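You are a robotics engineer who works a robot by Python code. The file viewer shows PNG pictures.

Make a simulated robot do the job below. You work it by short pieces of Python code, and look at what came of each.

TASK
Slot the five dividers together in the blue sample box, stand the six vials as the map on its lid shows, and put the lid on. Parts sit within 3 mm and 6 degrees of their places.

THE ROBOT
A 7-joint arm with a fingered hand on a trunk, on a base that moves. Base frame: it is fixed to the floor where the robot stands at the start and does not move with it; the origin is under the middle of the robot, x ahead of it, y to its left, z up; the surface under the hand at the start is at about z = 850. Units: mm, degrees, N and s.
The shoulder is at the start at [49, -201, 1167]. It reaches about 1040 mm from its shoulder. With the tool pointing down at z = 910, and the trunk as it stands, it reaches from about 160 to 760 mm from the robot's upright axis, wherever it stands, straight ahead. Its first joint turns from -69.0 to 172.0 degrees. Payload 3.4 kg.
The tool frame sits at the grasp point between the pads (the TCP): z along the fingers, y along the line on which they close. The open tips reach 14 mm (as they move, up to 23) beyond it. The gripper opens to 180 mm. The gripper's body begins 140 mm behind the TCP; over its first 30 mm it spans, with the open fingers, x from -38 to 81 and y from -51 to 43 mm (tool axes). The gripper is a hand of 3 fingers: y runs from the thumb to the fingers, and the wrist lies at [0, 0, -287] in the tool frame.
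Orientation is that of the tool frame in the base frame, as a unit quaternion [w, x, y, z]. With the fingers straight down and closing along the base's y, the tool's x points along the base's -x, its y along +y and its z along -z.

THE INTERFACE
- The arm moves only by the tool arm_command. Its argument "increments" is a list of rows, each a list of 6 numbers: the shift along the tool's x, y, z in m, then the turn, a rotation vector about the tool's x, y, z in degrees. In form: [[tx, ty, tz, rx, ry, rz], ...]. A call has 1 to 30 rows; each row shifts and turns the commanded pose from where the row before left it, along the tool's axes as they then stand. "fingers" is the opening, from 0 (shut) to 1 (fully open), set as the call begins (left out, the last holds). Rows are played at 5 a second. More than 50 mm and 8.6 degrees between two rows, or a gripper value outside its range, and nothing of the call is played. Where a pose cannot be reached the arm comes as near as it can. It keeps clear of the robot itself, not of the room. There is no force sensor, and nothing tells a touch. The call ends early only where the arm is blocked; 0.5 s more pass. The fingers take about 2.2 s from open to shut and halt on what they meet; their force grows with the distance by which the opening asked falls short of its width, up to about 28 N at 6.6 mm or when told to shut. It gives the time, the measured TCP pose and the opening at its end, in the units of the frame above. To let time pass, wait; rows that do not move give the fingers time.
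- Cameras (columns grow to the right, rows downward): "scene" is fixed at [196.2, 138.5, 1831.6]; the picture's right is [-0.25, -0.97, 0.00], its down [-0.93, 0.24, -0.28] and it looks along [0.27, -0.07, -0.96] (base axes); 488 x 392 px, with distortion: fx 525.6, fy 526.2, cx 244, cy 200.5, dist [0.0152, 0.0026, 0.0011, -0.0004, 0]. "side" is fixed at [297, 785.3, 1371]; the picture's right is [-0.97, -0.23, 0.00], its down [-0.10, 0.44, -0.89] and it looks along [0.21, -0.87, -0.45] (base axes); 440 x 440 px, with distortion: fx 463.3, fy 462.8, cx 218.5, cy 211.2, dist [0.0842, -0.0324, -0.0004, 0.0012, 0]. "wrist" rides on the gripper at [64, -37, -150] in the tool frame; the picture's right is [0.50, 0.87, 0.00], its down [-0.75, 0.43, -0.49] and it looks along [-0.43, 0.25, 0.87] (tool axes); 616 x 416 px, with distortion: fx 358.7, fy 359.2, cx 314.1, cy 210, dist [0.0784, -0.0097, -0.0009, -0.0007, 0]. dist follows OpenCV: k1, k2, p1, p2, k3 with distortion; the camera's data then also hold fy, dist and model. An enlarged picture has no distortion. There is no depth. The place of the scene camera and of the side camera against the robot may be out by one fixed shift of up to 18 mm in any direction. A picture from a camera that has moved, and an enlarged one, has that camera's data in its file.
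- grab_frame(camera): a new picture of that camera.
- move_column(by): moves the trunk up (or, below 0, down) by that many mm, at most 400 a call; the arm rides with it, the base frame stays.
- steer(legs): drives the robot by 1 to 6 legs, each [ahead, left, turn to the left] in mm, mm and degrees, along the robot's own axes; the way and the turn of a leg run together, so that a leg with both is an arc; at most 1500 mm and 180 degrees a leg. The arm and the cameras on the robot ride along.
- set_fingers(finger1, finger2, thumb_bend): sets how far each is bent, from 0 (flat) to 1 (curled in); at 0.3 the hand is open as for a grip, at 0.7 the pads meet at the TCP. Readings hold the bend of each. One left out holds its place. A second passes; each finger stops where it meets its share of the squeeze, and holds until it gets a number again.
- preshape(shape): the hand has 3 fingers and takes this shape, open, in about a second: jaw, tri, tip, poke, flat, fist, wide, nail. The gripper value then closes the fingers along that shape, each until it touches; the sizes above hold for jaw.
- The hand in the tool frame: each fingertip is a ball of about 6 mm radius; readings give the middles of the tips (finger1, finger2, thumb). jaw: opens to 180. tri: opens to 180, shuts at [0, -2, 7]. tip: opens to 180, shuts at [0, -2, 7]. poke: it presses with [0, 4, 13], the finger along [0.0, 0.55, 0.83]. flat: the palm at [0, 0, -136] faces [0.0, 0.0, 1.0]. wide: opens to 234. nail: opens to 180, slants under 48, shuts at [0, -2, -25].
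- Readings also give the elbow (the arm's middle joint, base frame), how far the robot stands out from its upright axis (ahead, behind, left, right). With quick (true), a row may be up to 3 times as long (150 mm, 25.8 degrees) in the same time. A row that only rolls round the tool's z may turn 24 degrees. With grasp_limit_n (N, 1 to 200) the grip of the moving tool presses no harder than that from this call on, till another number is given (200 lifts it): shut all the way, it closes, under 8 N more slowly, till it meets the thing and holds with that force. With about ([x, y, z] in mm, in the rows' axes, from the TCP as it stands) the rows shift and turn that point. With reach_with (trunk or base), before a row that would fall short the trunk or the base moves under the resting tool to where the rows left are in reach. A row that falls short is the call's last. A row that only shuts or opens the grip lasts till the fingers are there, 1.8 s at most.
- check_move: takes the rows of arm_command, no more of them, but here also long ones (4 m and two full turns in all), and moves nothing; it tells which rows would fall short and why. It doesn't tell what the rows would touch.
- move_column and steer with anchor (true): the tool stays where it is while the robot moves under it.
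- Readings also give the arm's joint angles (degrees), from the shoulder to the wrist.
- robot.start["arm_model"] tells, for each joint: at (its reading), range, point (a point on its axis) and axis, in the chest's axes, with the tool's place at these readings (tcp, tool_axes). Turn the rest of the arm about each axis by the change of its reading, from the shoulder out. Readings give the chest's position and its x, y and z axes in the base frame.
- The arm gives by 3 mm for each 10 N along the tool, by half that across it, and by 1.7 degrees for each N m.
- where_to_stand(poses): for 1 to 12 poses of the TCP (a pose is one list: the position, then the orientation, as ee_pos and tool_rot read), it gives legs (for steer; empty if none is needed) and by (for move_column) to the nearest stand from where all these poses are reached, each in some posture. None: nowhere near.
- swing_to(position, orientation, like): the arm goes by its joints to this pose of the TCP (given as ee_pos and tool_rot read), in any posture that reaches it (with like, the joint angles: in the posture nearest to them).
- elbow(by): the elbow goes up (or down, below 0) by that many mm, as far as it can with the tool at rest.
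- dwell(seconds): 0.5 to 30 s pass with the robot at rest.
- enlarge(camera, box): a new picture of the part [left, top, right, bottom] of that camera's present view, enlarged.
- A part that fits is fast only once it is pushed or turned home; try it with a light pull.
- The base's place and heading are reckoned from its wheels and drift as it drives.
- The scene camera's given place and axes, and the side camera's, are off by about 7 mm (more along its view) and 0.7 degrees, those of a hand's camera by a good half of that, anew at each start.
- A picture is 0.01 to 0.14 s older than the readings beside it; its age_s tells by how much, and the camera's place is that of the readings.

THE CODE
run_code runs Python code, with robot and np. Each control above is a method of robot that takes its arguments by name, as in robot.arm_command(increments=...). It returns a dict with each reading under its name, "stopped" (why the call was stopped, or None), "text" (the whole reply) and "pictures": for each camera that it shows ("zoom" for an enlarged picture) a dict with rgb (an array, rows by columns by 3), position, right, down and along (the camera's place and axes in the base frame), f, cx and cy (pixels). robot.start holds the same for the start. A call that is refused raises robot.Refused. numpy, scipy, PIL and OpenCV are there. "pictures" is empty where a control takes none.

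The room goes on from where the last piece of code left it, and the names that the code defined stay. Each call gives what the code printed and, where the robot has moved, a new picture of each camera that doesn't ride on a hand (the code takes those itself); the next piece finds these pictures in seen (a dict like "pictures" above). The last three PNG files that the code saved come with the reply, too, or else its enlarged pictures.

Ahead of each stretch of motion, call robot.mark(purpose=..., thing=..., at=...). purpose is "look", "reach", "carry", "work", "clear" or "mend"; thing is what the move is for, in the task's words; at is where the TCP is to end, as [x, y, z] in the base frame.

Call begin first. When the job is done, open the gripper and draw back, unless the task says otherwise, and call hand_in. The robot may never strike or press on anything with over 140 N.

Request:
begin()

```text
The code runs in /workdir/runs/start0.
time: 0.0
ee_pos: [420.2, -156.6, 1169.1]
tool_rot: [0.0, 0.0, 1.0, 0.001]
grip_width: 180.1
shape: jaw
bend: [0.3, 0.3, 0.3]
fingertips: [[83.4, 47.0, 7.7], [-83.2, 47.4, 6.8], [-0.3, -96.3, 7.2]]
joint angles: [-8.5, 147.1, 32.2, 105.4, -35.7, 81.8, 125.6]
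elbow: [155.4, -396.0, 1483.1]
trunk travel left (down, up): [-275.0, 267.0]
robot x, y, heading: [0.2, -3.2, -0.0]
stands out: [513.0, 255.0, 237.0, 486.0]
chest position: [32.8, -5.0, 1168.7]
chest axes: [[0.9952, 0.0004, -0.0983], [0.0, 1.0, 0.0039], [0.0983, -0.0039, 0.9952]]
at 0 s; pictures: scene, side
```

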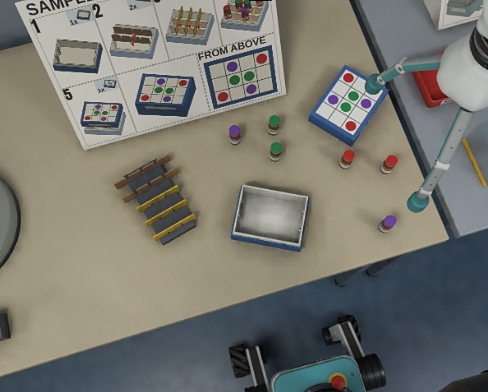

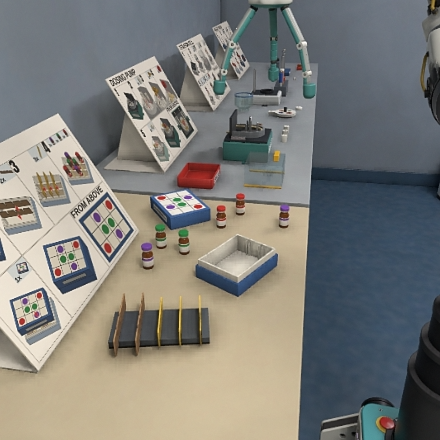

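```python
print({k:(v if k!='pictures' else list(v.keys())) for k,v in robot.start.items() if k!='text'})
r=robot.enlarge(camera='scene',box=[0,0,300,160])
z=r['pictures']['zoom']; print({k:v for k,v in z.items() if k!='rgb'}, z['rgb'].shape)
r=robot.enlarge(camera='side',box=[0,110,150,380])
r=robot.enlarge(camera='scene',box=[100,140,220,260])
```

```text
{'stopped': None, 'time': 0.0, 'ee_pos': [420.2, -156.6, 1169.1], 'tool_rot': [0.0, 0.0, 1.0, 0.001], 'grip_width': 180.1, 'shape': 'jaw', 'bend': [0.3, 0.3, 0.3], 'fingertips': [[83.4, 47.0, 7.7], [-83.2, 47.4, 6.8], [-0.3, -96.3, 7.2]], 'joint angles': [-8.5, 147.1, 32.2, 105.4, -35.7, 81.8, 125.6], 'elbow': [155.4, -396.0, 1483.1], 'trunk travel left (down, up)': [-275.0, 267.0], 'robot x, y, heading': [0.2, -3.2, -0.0], 'stands out': [513.0, 255.0, 237.0, 486.0], 'chest position': [32.8, -5.0, 1168.7], 'chest axes': [[0.9952, 0.0004, -0.0983], [0.0, 1.0, 0.0039], [0.0983, -0.0039, 0.9952]], 'pictures': ['scene', 'wrist', 'side'], 'arm_model': {'at': [-8.47, 147.07, 32.2, 105.35, -35.68, 81.85, 125.59], 'range': [[-66.0, 170.0], [-23.0, 147.0], [-147.0, 147.0], [2.0, 144.0], [-164.0, 164.0], [-115.0, 115.0], [-172.0, 172.0]], 'point': [[17.0, -121.5, 0.9], [16.9, -196.4, 1.1], [31.0, -258.8, 97.3], [91.9, -390.0, 326.7], [195.8, -337.6, 346.6], [354.6, -144.8, 327.0], [360.1, -145.1, 272.3]], 'axis': [[-0.0004, -1.0, 0.0039], [-0.9895, 0.0009, 0.1448], [0.1214, -0.5404, 0.8326], [-0.4604, 0.7125, 0.5295], [0.8159, 0.5747, -0.064], [-0.578, 0.8136, -0.0633], [0.1002, -0.0062, -0.995]], 'slides': [False, False, False, False, False, False, False], 'tcp': [383.3, -146.6, 41.2], 'tool_axes': [[-0.995, 0.0007, -0.1002], [0.0013, 1.0, -0.0061], [0.1002, -0.0062, -0.995]]}}
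{'position': array([ 196.2,  138.5, 1831.6]), 'right': array([-0.2502, -0.9682,  0.    ]), 'down': array([-0.9288,  0.24  , -0.2825]), 'along': array([ 0.2735, -0.0707, -0.9593]), 'f': 857.7, 'cx': 396.5, 'cy': 326.4, 'age_s': 0.112} (392, 488, 3)
at 0 s; pictures: 002_zoom.png, 003_zoom.png, 004_zoom.png
```

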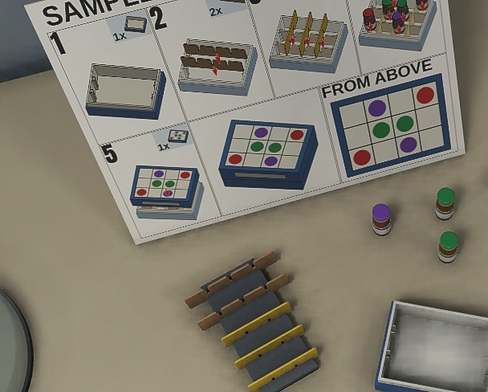

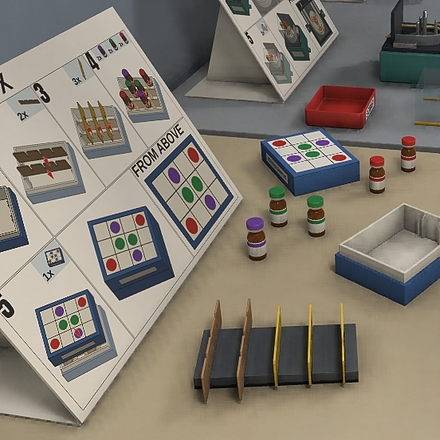

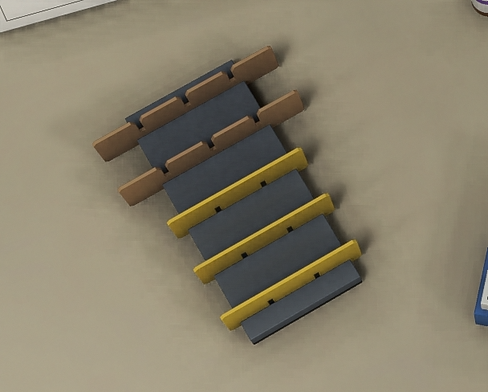

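```python
import cv2, os, pickle
from PIL import Image
Z={}
def zoom(name,cam,box,scale=2,save=True):
    r=robot.enlarge(camera=cam,box=list(box))
    z=r['pictures']['zoom']; Z[name]=z
    if save:
        im=Image.fromarray(z['rgb']); im=im.resize((im.width*scale,im.height*scale),Image.BICUBIC); im.save(name+'.png')
    return z
zoom('box_s','scene',[220,172,320,262])
zoom('box_d','side',[190,218,285,313])
zoom('lid_s','scene',[300,58,400,150])
for k in Z: print(k,{a:b for a,b in Z[k].items() if a!='rgb'})
print(os.getcwd())
```

```text
box_s {'position': array([ 196.2,  138.5, 1831.6]), 'right': array([-0.2502, -0.9682,  0.    ]), 'down': array([-0.9288,  0.24  , -0.2825]), 'along': array([ 0.2735, -0.0707, -0.9593]), 'f': 2290.6, 'cx': 130.7, 'cy': 123.9, 'age_s': 0.112}
box_d {'position': array([ 297. ,  785.3, 1371. ]), 'right': array([-0.9729, -0.2313,  0.    ]), 'down': array([-0.1045,  0.4397, -0.8921]), 'along': array([ 0.2063, -0.8679, -0.4519]), 'f': 2149.8, 'cx': 131.9, 'cy': -31.4, 'age_s': 0.056}
lid_s {'position': array([ 196.2,  138.5, 1831.6]), 'right': array([-0.2502, -0.9682,  0.    ]), 'down': array([-0.9288,  0.24  , -0.2825]), 'along': array([ 0.2735, -0.0707, -0.9593]), 'f': 2241.6, 'cx': -207.9, 'cy': 606.7, 'age_s': 0.112}
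/workdir/runs/start0
at 0 s; pictures: box_s.png, box_d.png, lid_s.png
```

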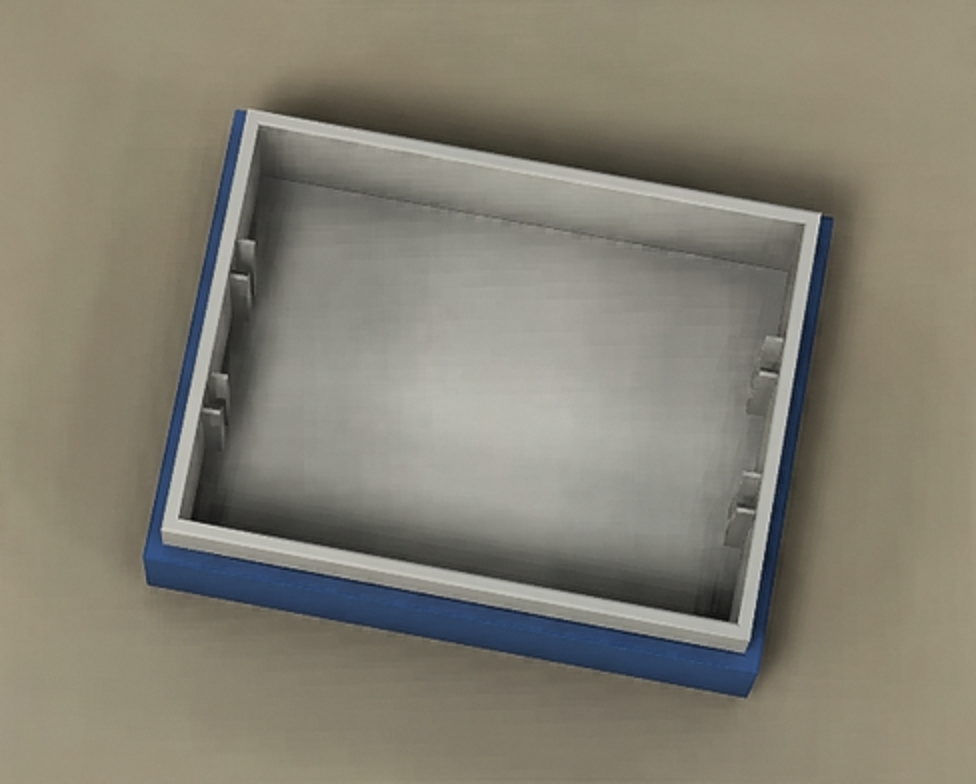

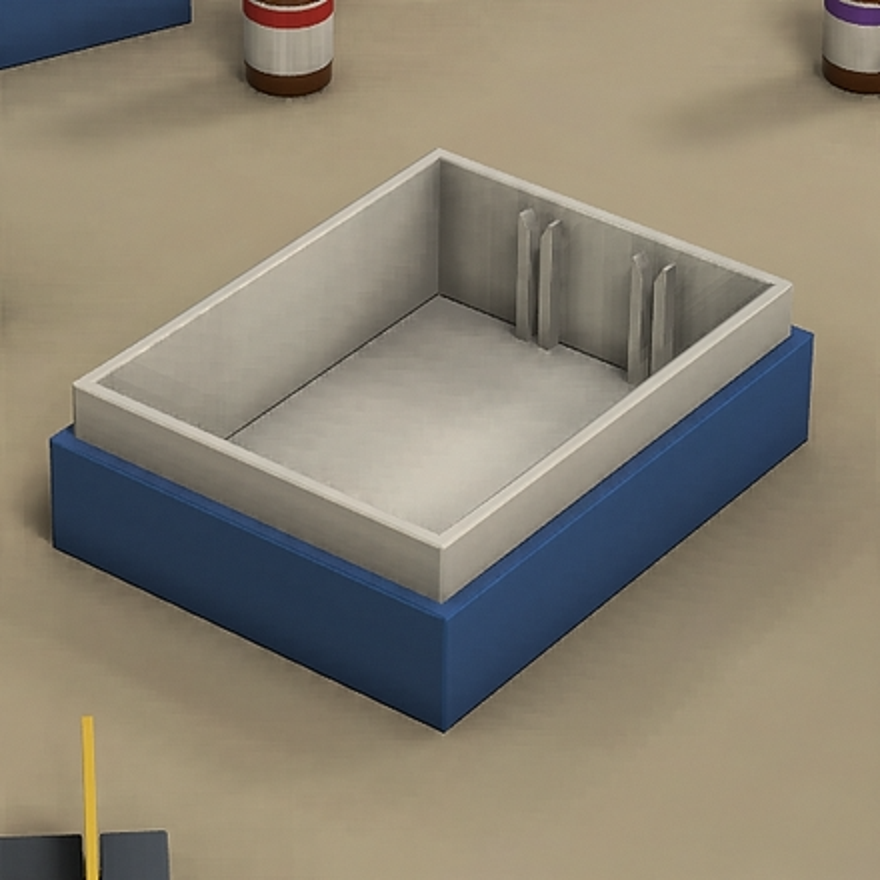

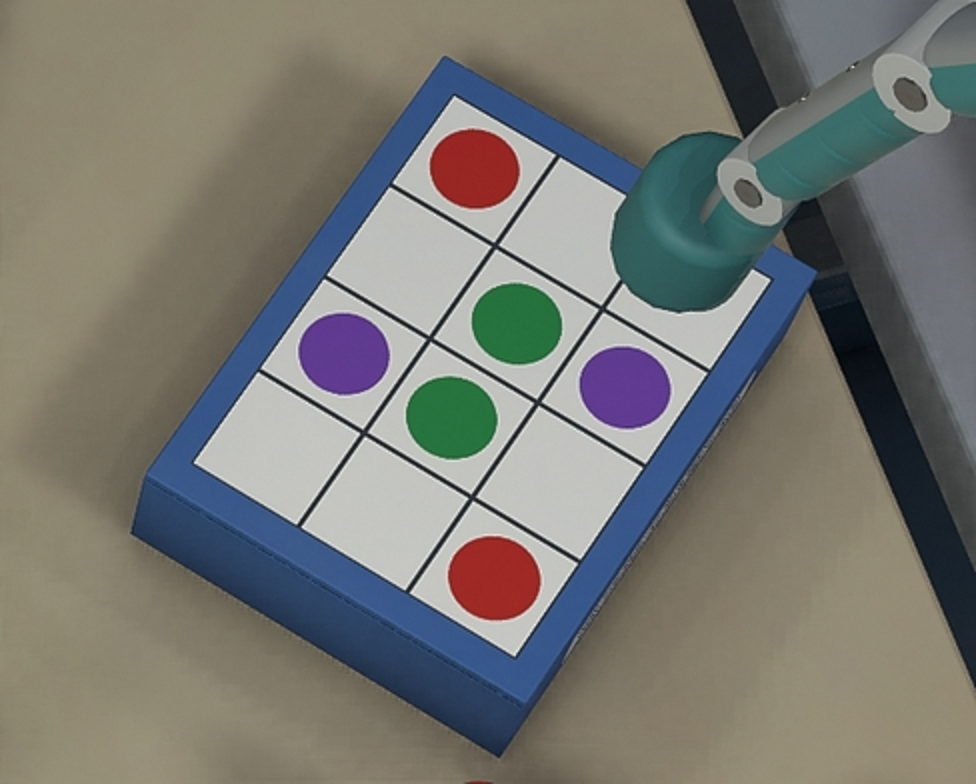

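```python
zoom('ins1','scene',[10,0,170,110])
zoom('ins2','scene',[140,0,300,120])
zoom('ins3','scene',[60,60,210,160])
```

```text
at 0 s; pictures: ins1.png, ins2.png, ins3.png
```

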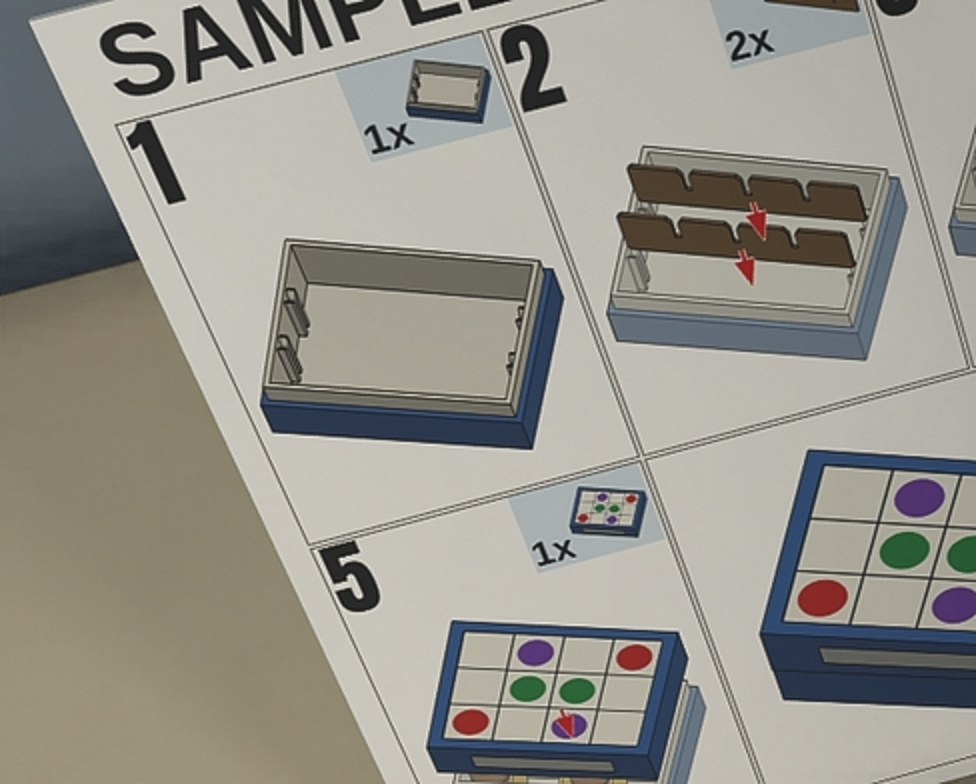

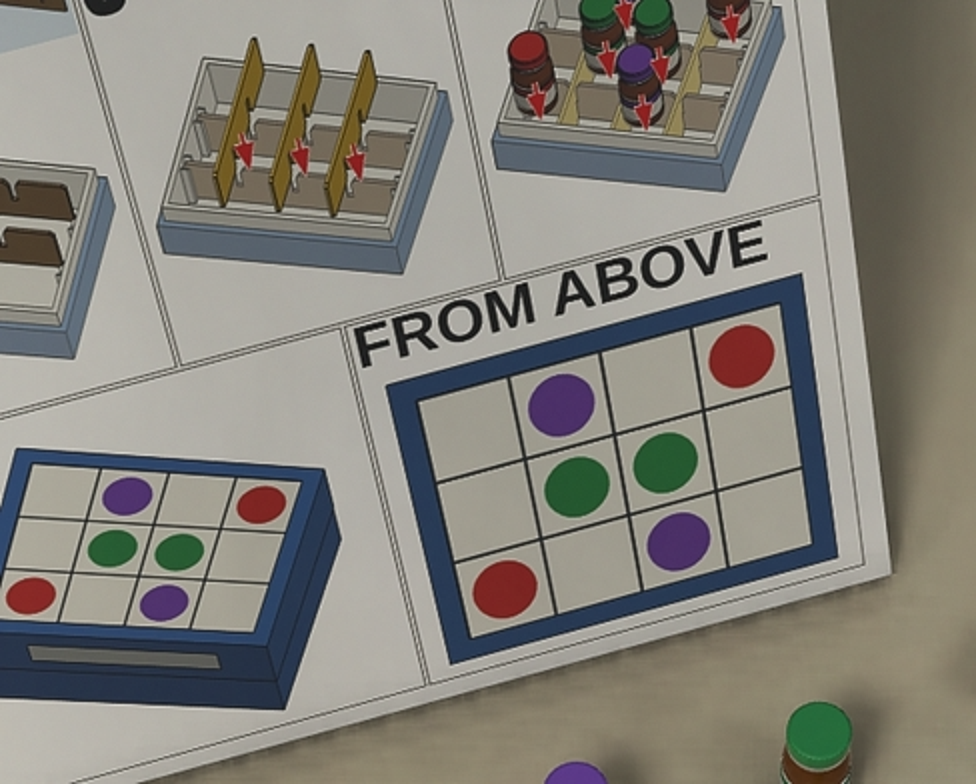

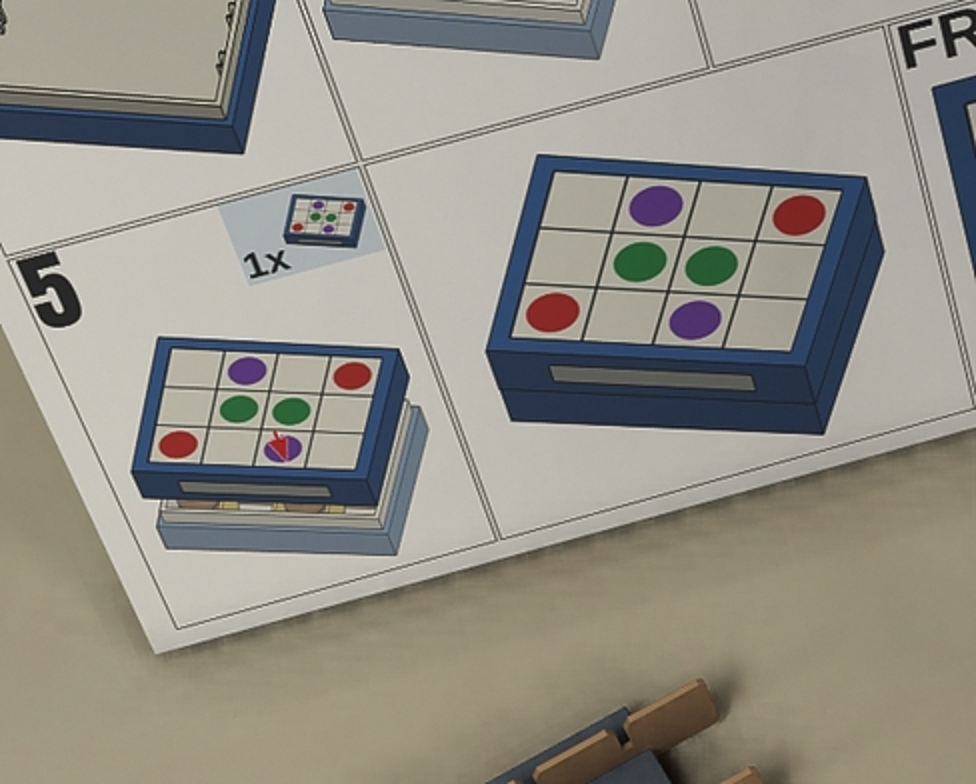

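```python
zoom('rack_d','side',[100,265,220,385])
zoom('vial_d','side',[130,175,220,275])
zoom('vial_d2','side',[205,170,300,265])
```

```text
at 0 s; pictures: rack_d.png, vial_d.png, vial_d2.png
```

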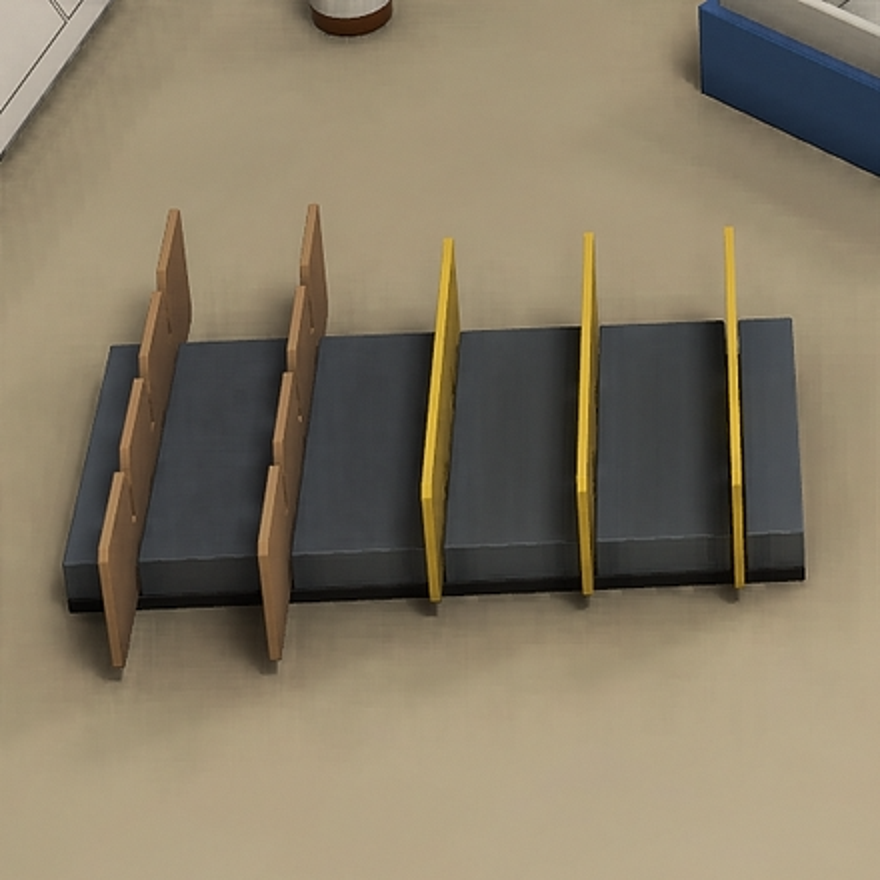

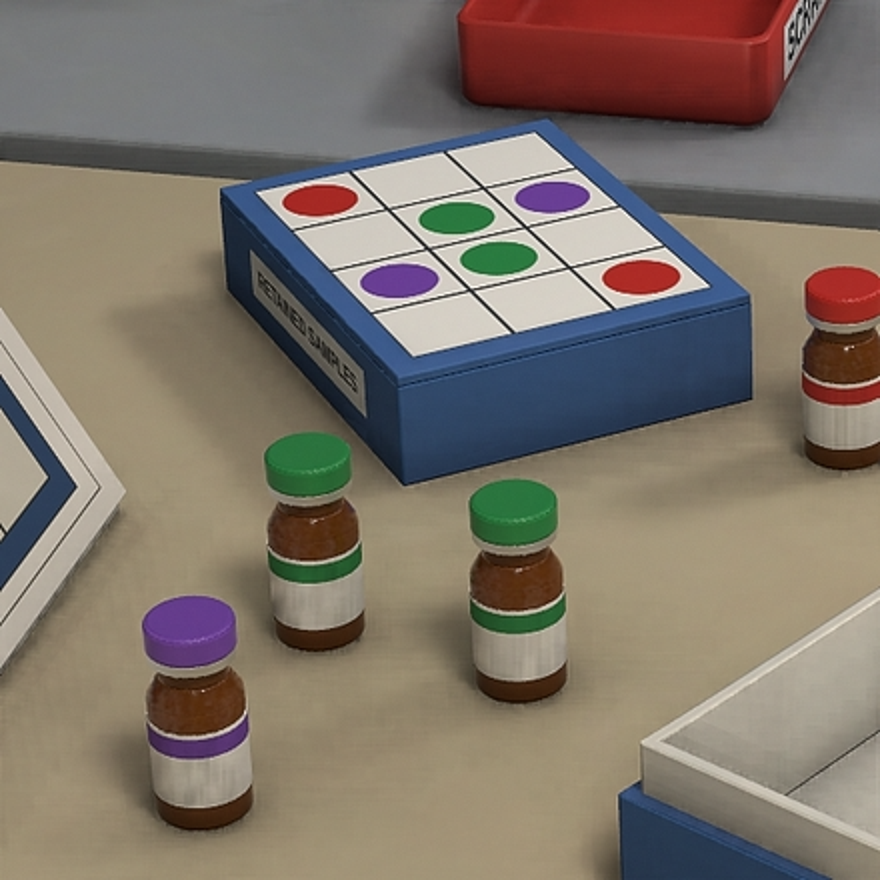

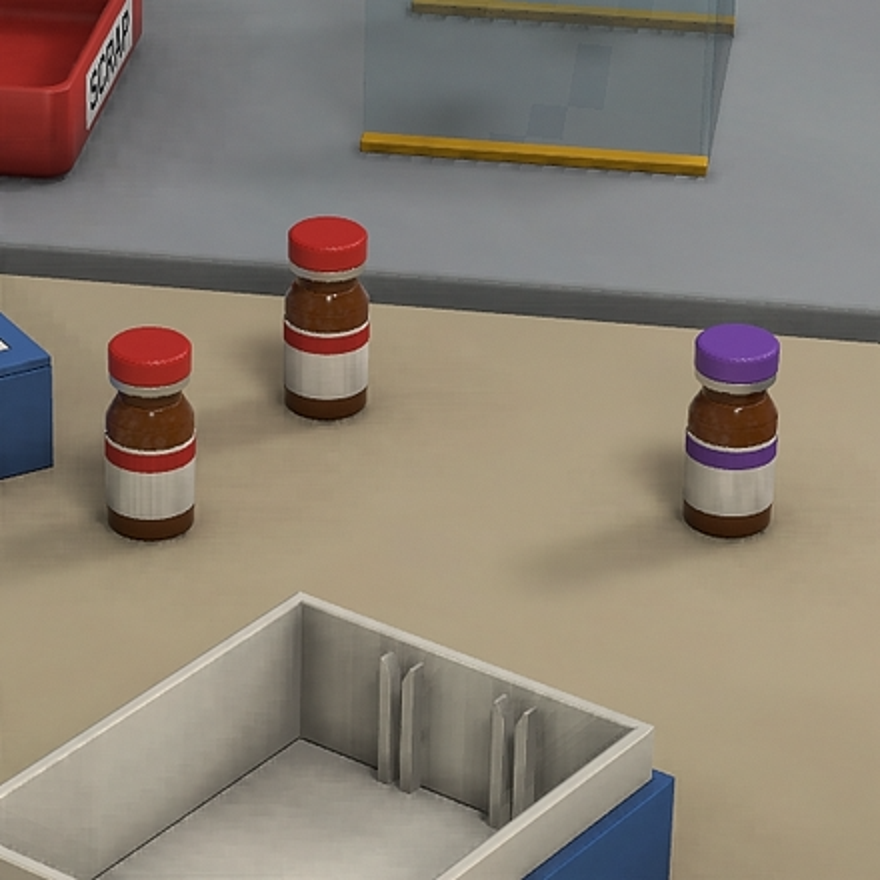

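```python
def grab(name,cam='wrist',scale=2,save=True):
    r=robot.grab_frame(camera=cam)
    z=r['pictures'][cam]; Z[name]=z
    if save:
        im=Image.fromarray(z['rgb']); im=im.resize((im.width*scale,im.height*scale),Image.BICUBIC); im.save(name+'.png')
    return z
z=grab('w0'); print({a:b for a,b in z.items() if a!='rgb'})
zoom('hand_d','side',[200,0,330,130])
zoom('hand_s','scene',[340,0,488,230])
for k in ['scene','side']:
    print({a:b for a,b in robot.start['pictures'][k].items() if a!='rgb'})
```

```text
{'position': array([ 355. , -192.6, 1318.8]), 'right': array([-4.991e-01,  8.666e-01, -1.000e-04]), 'down': array([0.7543, 0.4344, 0.4922]), 'along': array([ 0.4266,  0.2455, -0.8705]), 'f': 358.7, 'cx': 314.1, 'cy': 210.0, 'fy': 359.2, 'dist': array([ 0.0784, -0.0097, -0.0009, -0.0007,  0.    ]), 'model': 'radial', 'age_s': 0.037}
{'position': array([ 196.2,  138.5, 1831.6]), 'right': array([-0.2502, -0.9682,  0.    ]), 'down': array([-0.9288,  0.24  , -0.2825]), 'along': array([ 0.2735, -0.0707, -0.9593]), 'f': 525.6, 'cx': 244.0, 'cy': 200.5, 'fy': 526.2, 'dist': array([ 0.0152,  0.0026,  0.0011, -0.0004,  0.    ]), 'model': 'radial', 'age_s': 0.112}
{'position': array([ 297. ,  785.3, 1371. ]), 'right': array([-0.9729, -0.2313,  0.    ]), 'down': array([-0.1045,  0.4397, -0.8921]), 'along': array([ 0.2063, -0.8679, -0.4519]), 'f': 463.3, 'cx': 218.5, 'cy': 211.2, 'fy': 462.8, 'dist': array([ 0.0842, -0.0324, -0.0004,  0.0012,  0.    ]), 'model': 'radial', 'age_s': 0.056}
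at 0 s; pictures: w0.png, hand_d.png, hand_s.png
```

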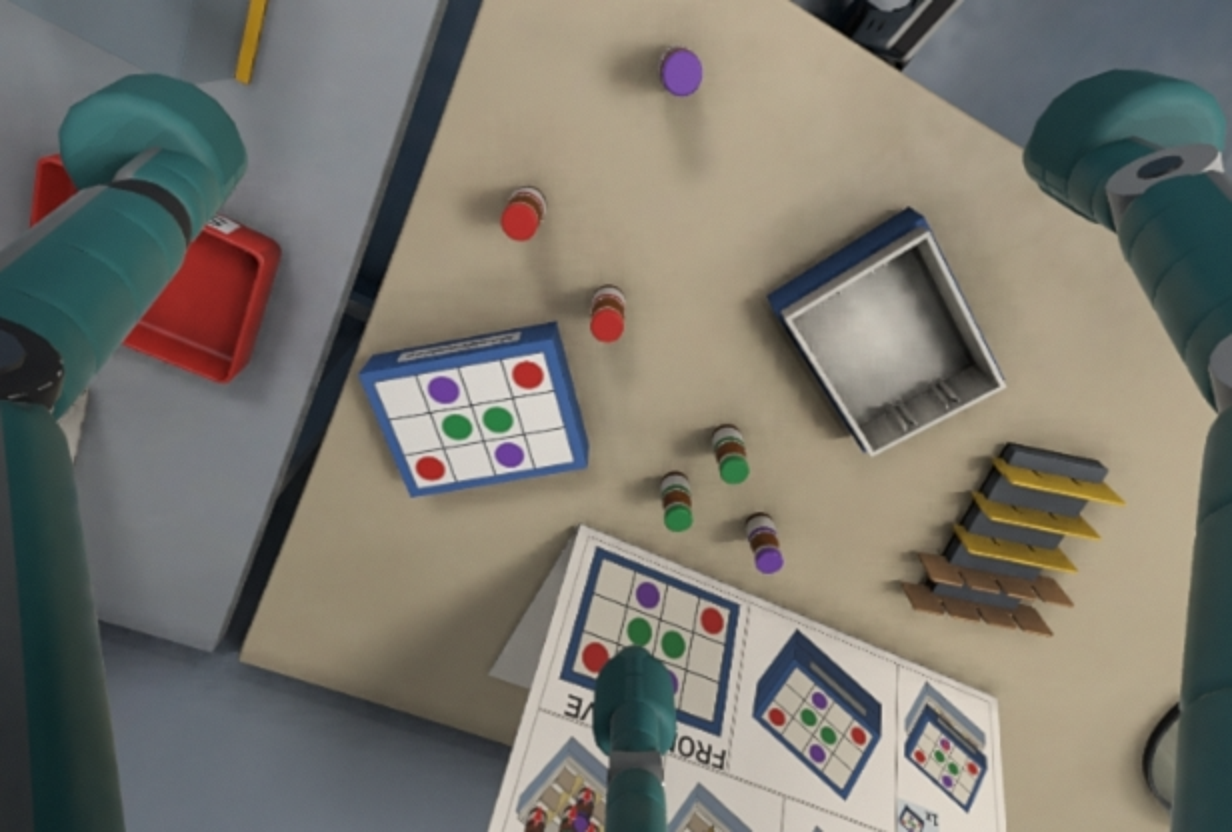

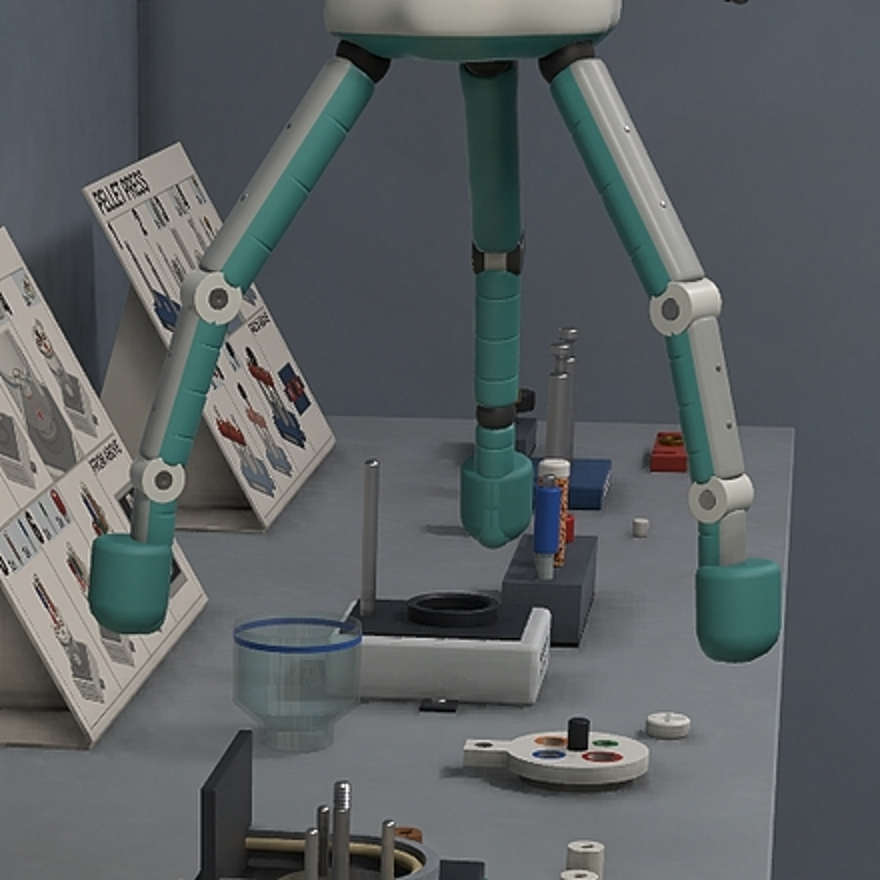

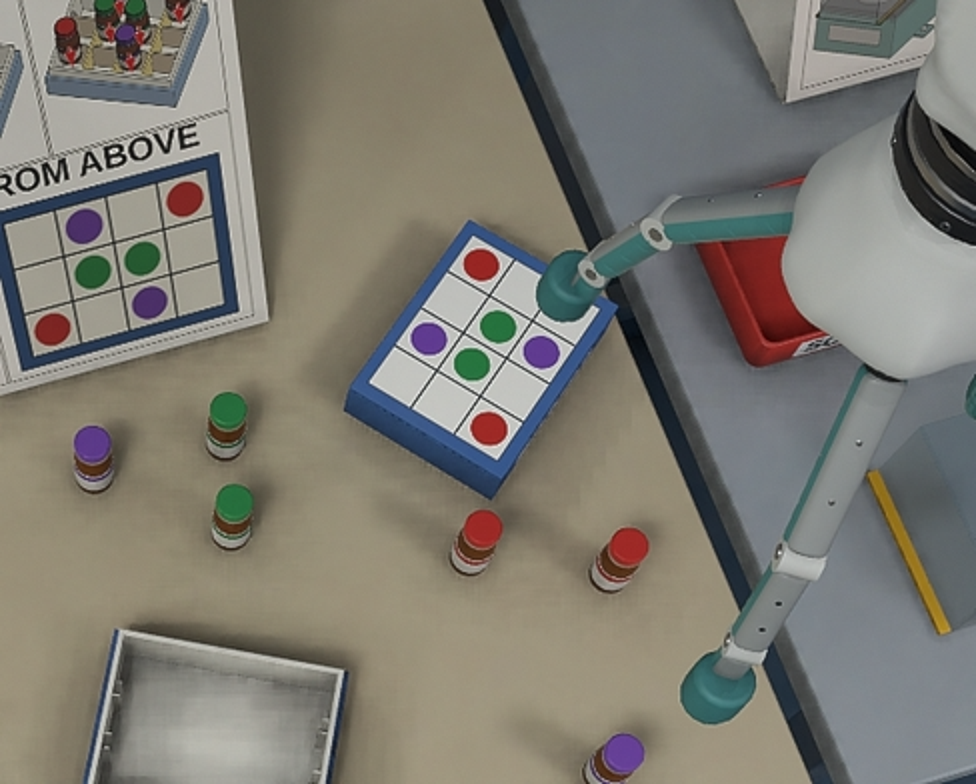

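```python
zoom('f_d1','side',[205,60,245,100])
zoom('f_d2','side',[255,55,325,105])
zoom('f_s1','scene',[395,175,445,220])
```

```text
at 0 s; pictures: f_d1.png, f_d2.png, f_s1.png
```

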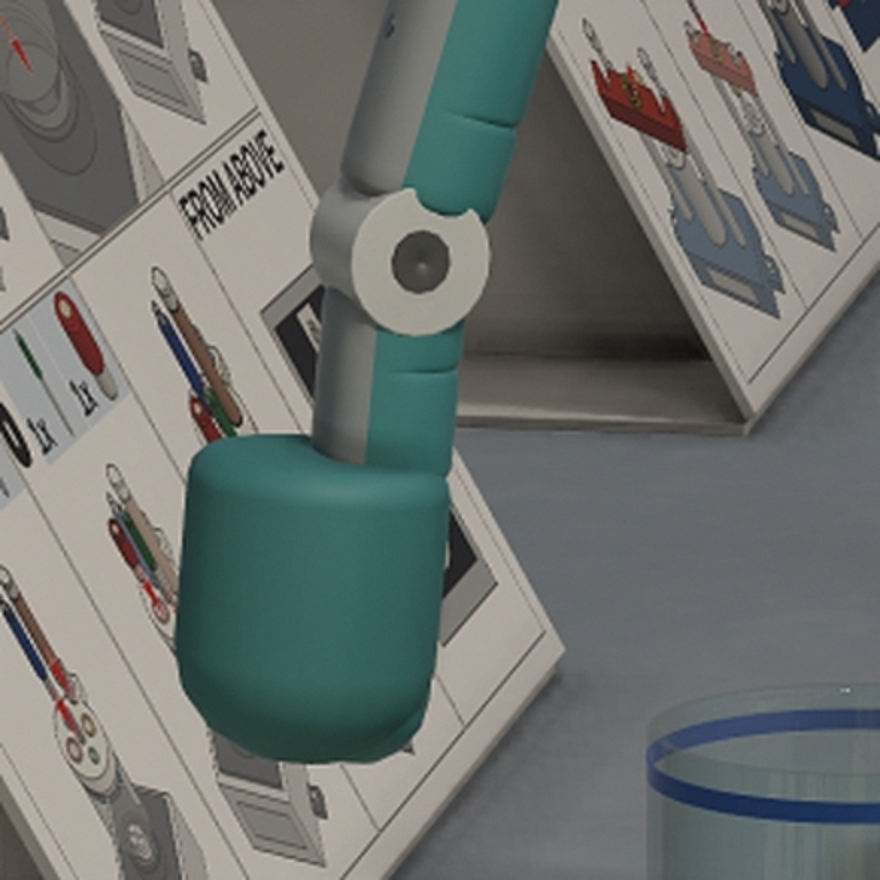

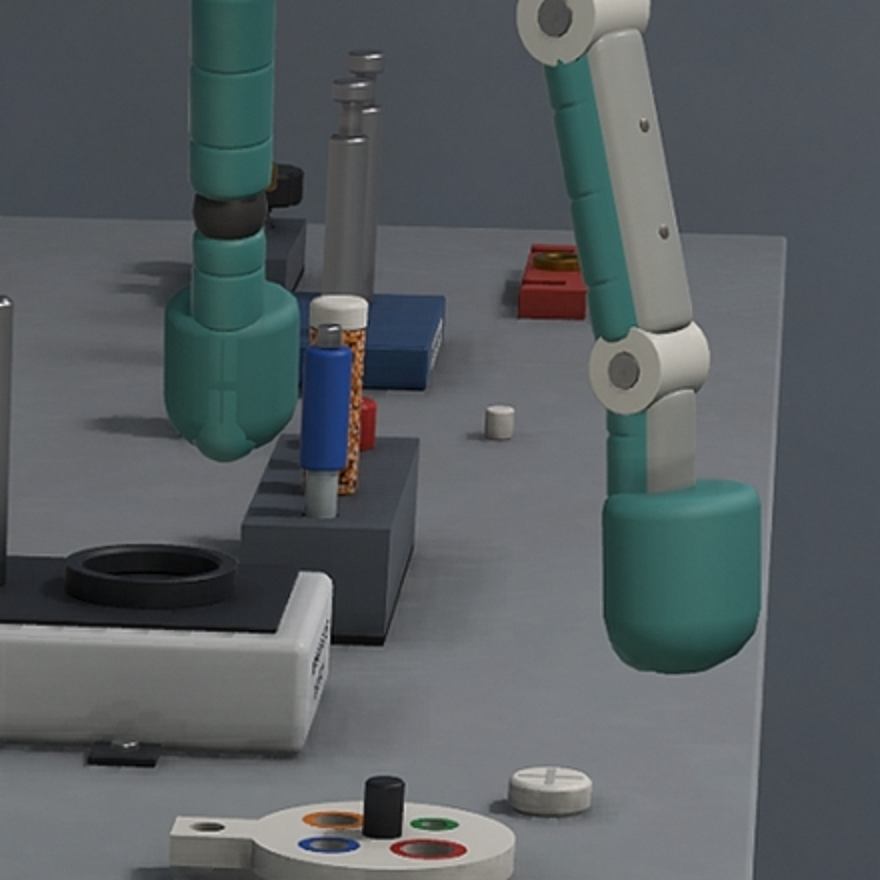

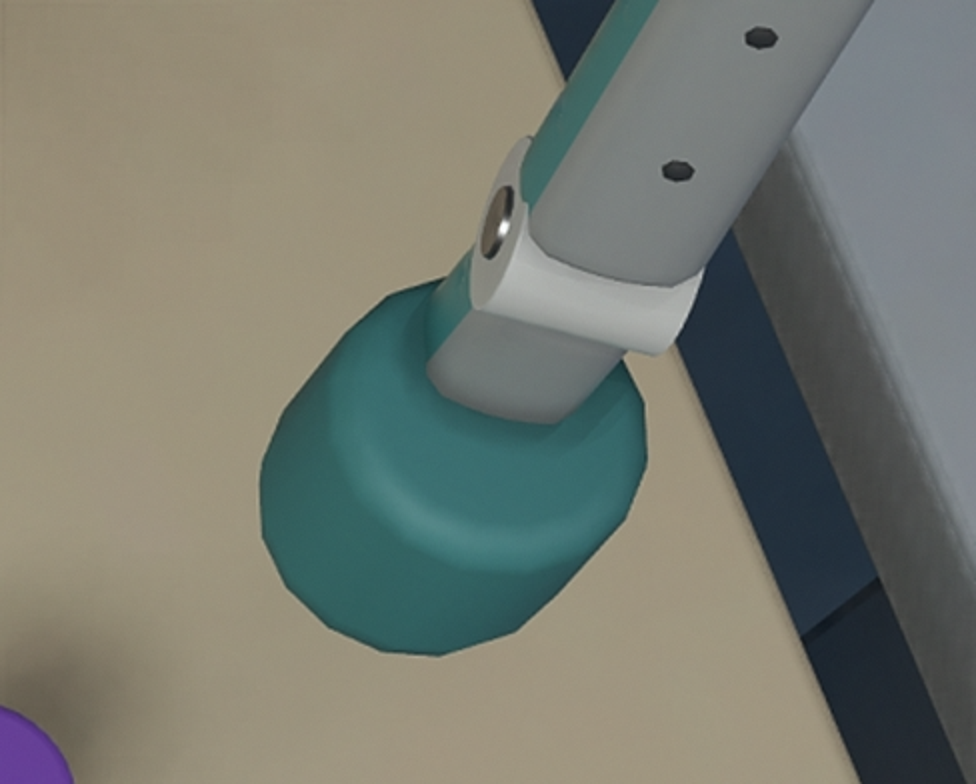

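```python
from scipy.spatial.transform import Rotation as Rot
from scipy.optimize import least_squares
def q2R(q): return Rot.from_quat([q[1],q[2],q[3],q[0]]).as_matrix()
def R2q(R):
    q=Rot.from_matrix(R).as_quat(); return [q[3],q[0],q[1],q[2]]
def camR(z): 
    R=np.array([z['right'],z['down'],z['along']],float).T
    u,s,vt=np.linalg.svd(R); return u@vt
def proj0(z,P,R=None,C=None):
    P=np.atleast_2d(np.array(P,float))
    if R is None: R=camR(z)
    if C is None: C=np.array(z['position'],float)
    X=(P-C)@R; x=X[:,0]/X[:,2]; y=X[:,1]/X[:,2]
    if 'dist' in z and z['dist'] is not None:
        k1,k2,p1,p2,k3=z['dist']; r2=x*x+y*y; a=1+k1*r2+k2*r2*r2+k3*r2**3
        x,y=x*a+2*p1*x*y+p2*(r2+2*x*x), y*a+p1*(r2+2*y*y)+2*p2*x*y
    return np.c_[z['f']*x+z['cx'], z.get('fy',z['f'])*y+z['cy']]
def ray0(z,uv,R=None):
    if R is None: R=camR(z)
    if 'dist' in z and z['dist'] is not None:
        K=np.array([[z['f'],0,z['cx']],[0,z.get('fy',z['f']),z['cy']],[0,0,1]])
        x,y=cv2.undistortPoints(np.array([[uv]],float),K,np.array(z['dist']))[0,0]
    else: x,y=(uv[0]-z['cx'])/z['f'],(uv[1]-z['cy'])/z['f']
    d=R@np.array([x,y,1.]); return d/np.linalg.norm(d)
S=robot.start
R0=q2R(S['tool_rot']); p0=np.array(S['ee_pos'])
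tips=p0+np.array(S['fingertips'])@R0.T
print(tips)
for n in ['f_d1','f_d2','f_s1','w0','hand_d']:
    print(n, (proj0(Z[n],tips)*2).round(0).tolist(), Z[n]['f'])
zoom('f_w1','wrist',[0,20,160,140])
zoom('f_w2','wrist',[260,305,380,400])
zoom('f_w3','wrist',[480,20,616,130])
for n in ['f_w1','f_w2','f_w3']:
    print(n, (proj0(Z[n],tips)*2).round(0).tolist(), Z[n]['f'])
```

```text
[[ 336.8        -109.58469402 1161.49401531]
 [ 503.4        -109.18649481 1162.39481351]
 [ 420.5        -252.88540741 1161.70741459]]
f_d1 [[2257.0, 868.0], [366.0, 756.0], [1501.0, 486.0]] 5121.3
f_d2 [[666.0, 681.0], [-419.0, 617.0], [232.0, 463.0]] 2936.8
f_s1 [[112.0, 434.0], [-568.0, -1475.0], [1466.0, -971.0]] 4581.3
w0 [[1029.0, 147.0], [622.0, 654.0], [207.0, 151.0]] 358.7
hand_d [[730.0, 667.0], [147.0, 632.0], [497.0, 549.0]] 1578.8
f_w1 [[3534.0, 365.0], [2131.0, 2131.0], [706.0, 384.0]] 1275.8
f_w2 [[2327.0, -2055.0], [537.0, 198.0], [-1282.0, -2031.0]] 1627.8
f_w3 [[392.0, 397.0], [-1142.0, 2328.0], [-2700.0, 418.0]] 1394.7
at 0 s; pictures: f_w1.png, f_w2.png, f_w3.png
```

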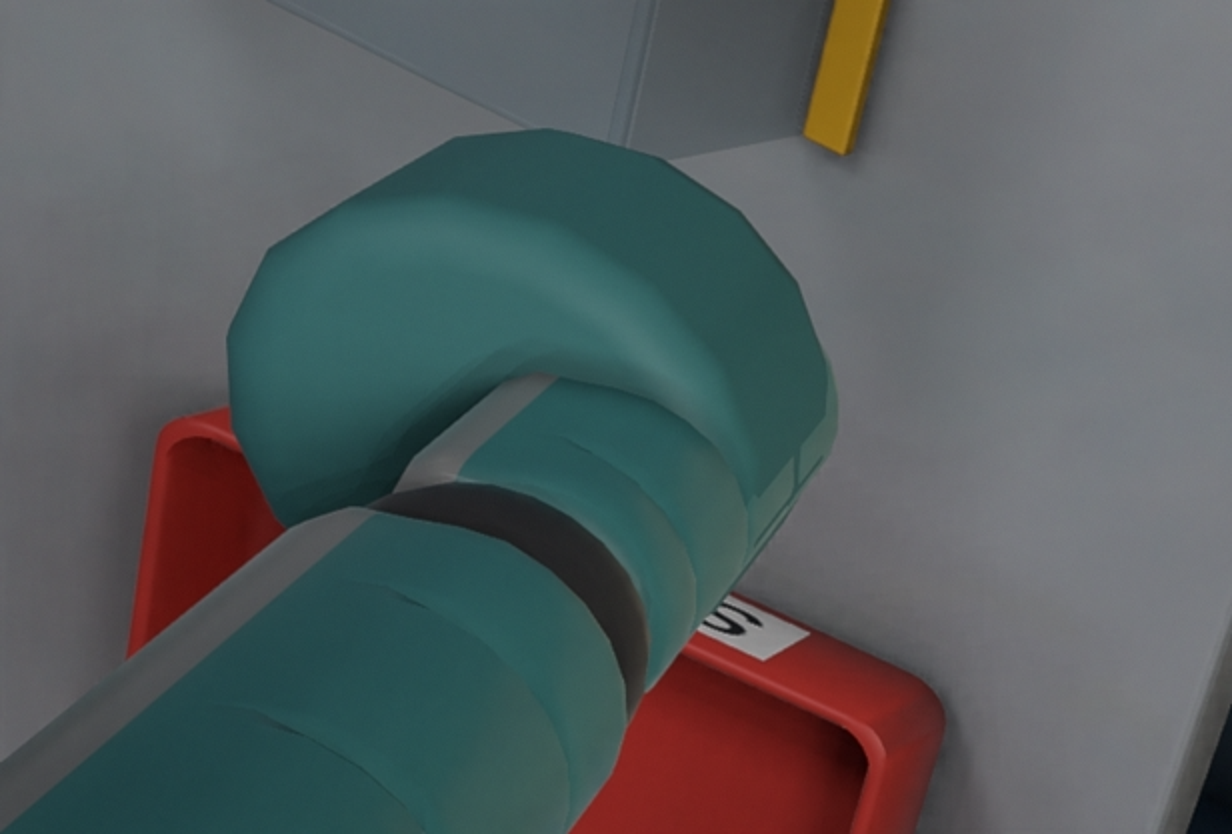

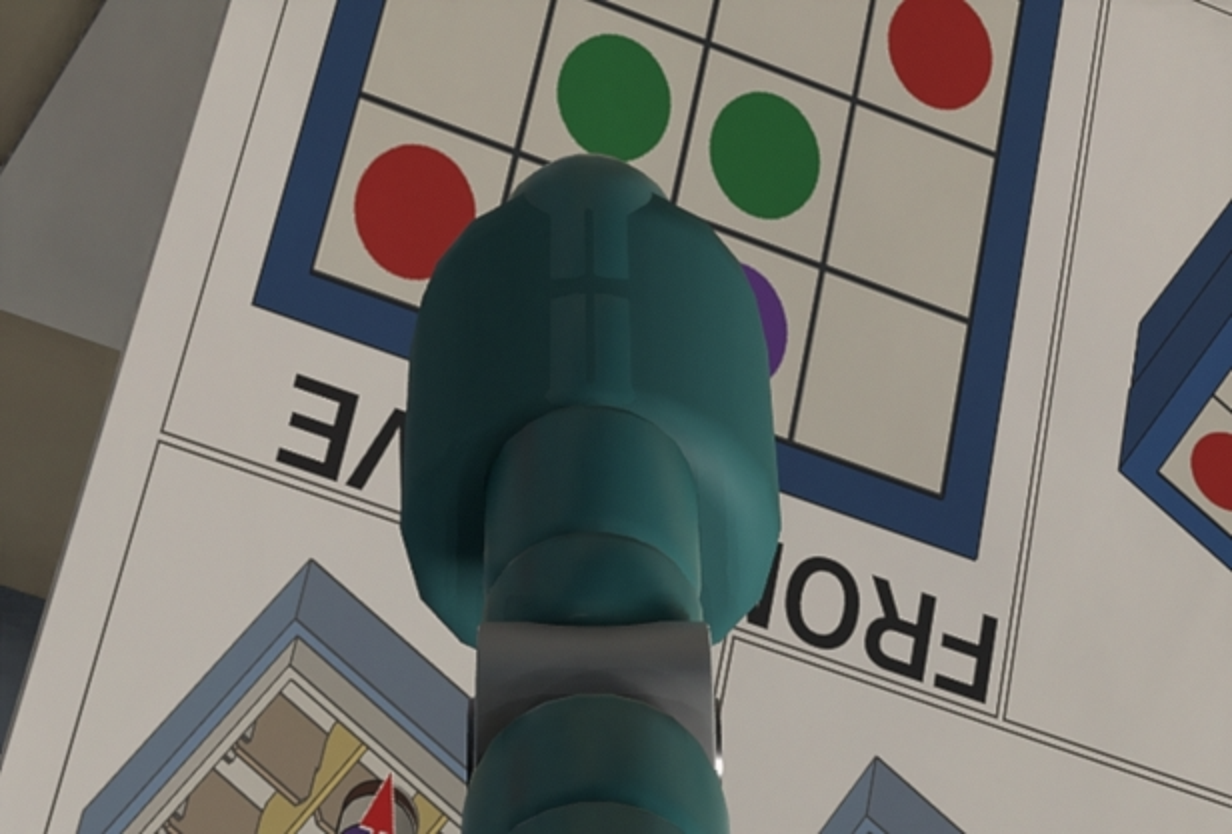

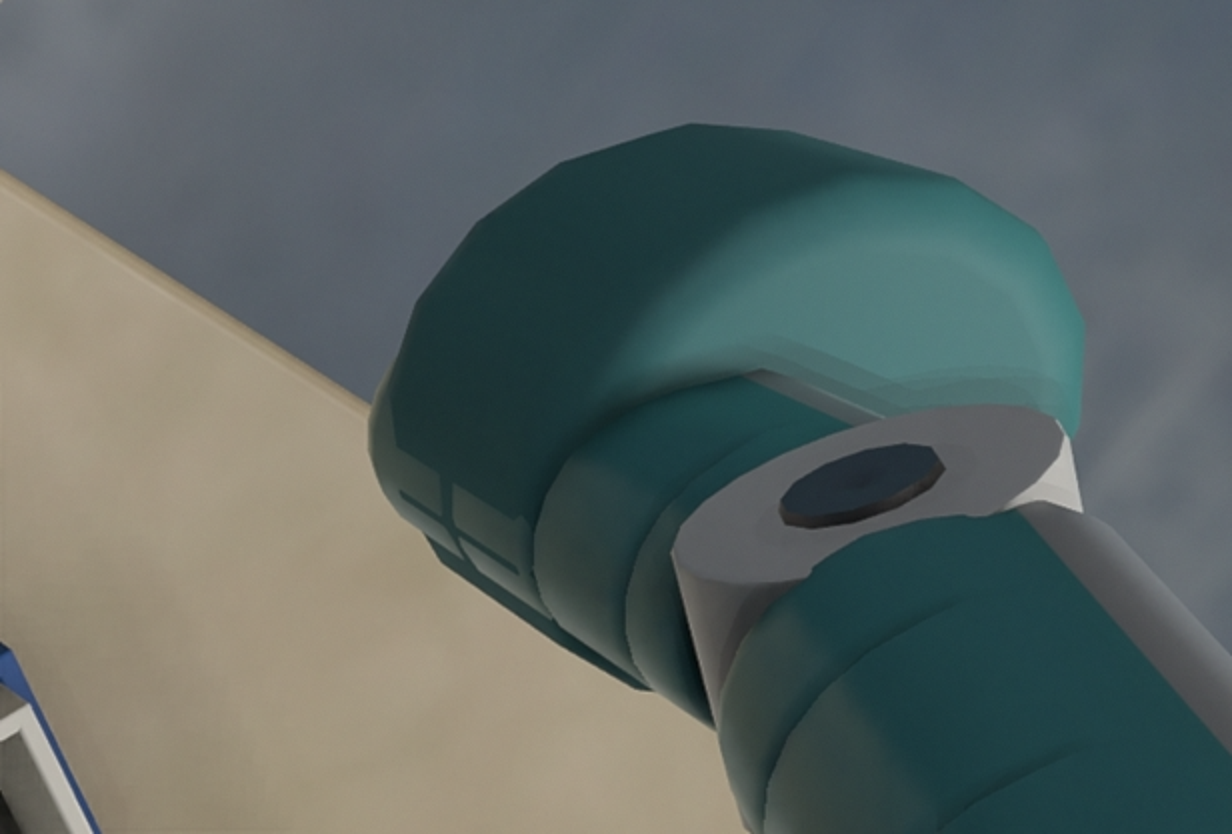

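```python
zoom('box_w0','wrist',[365,95,525,235])
zoom('rack_w0','wrist',[435,210,585,325])
zoom('lid_w0','wrist',[170,150,310,255])
```

```text
at 0 s; pictures: box_w0.png, rack_w0.png, lid_w0.png
```

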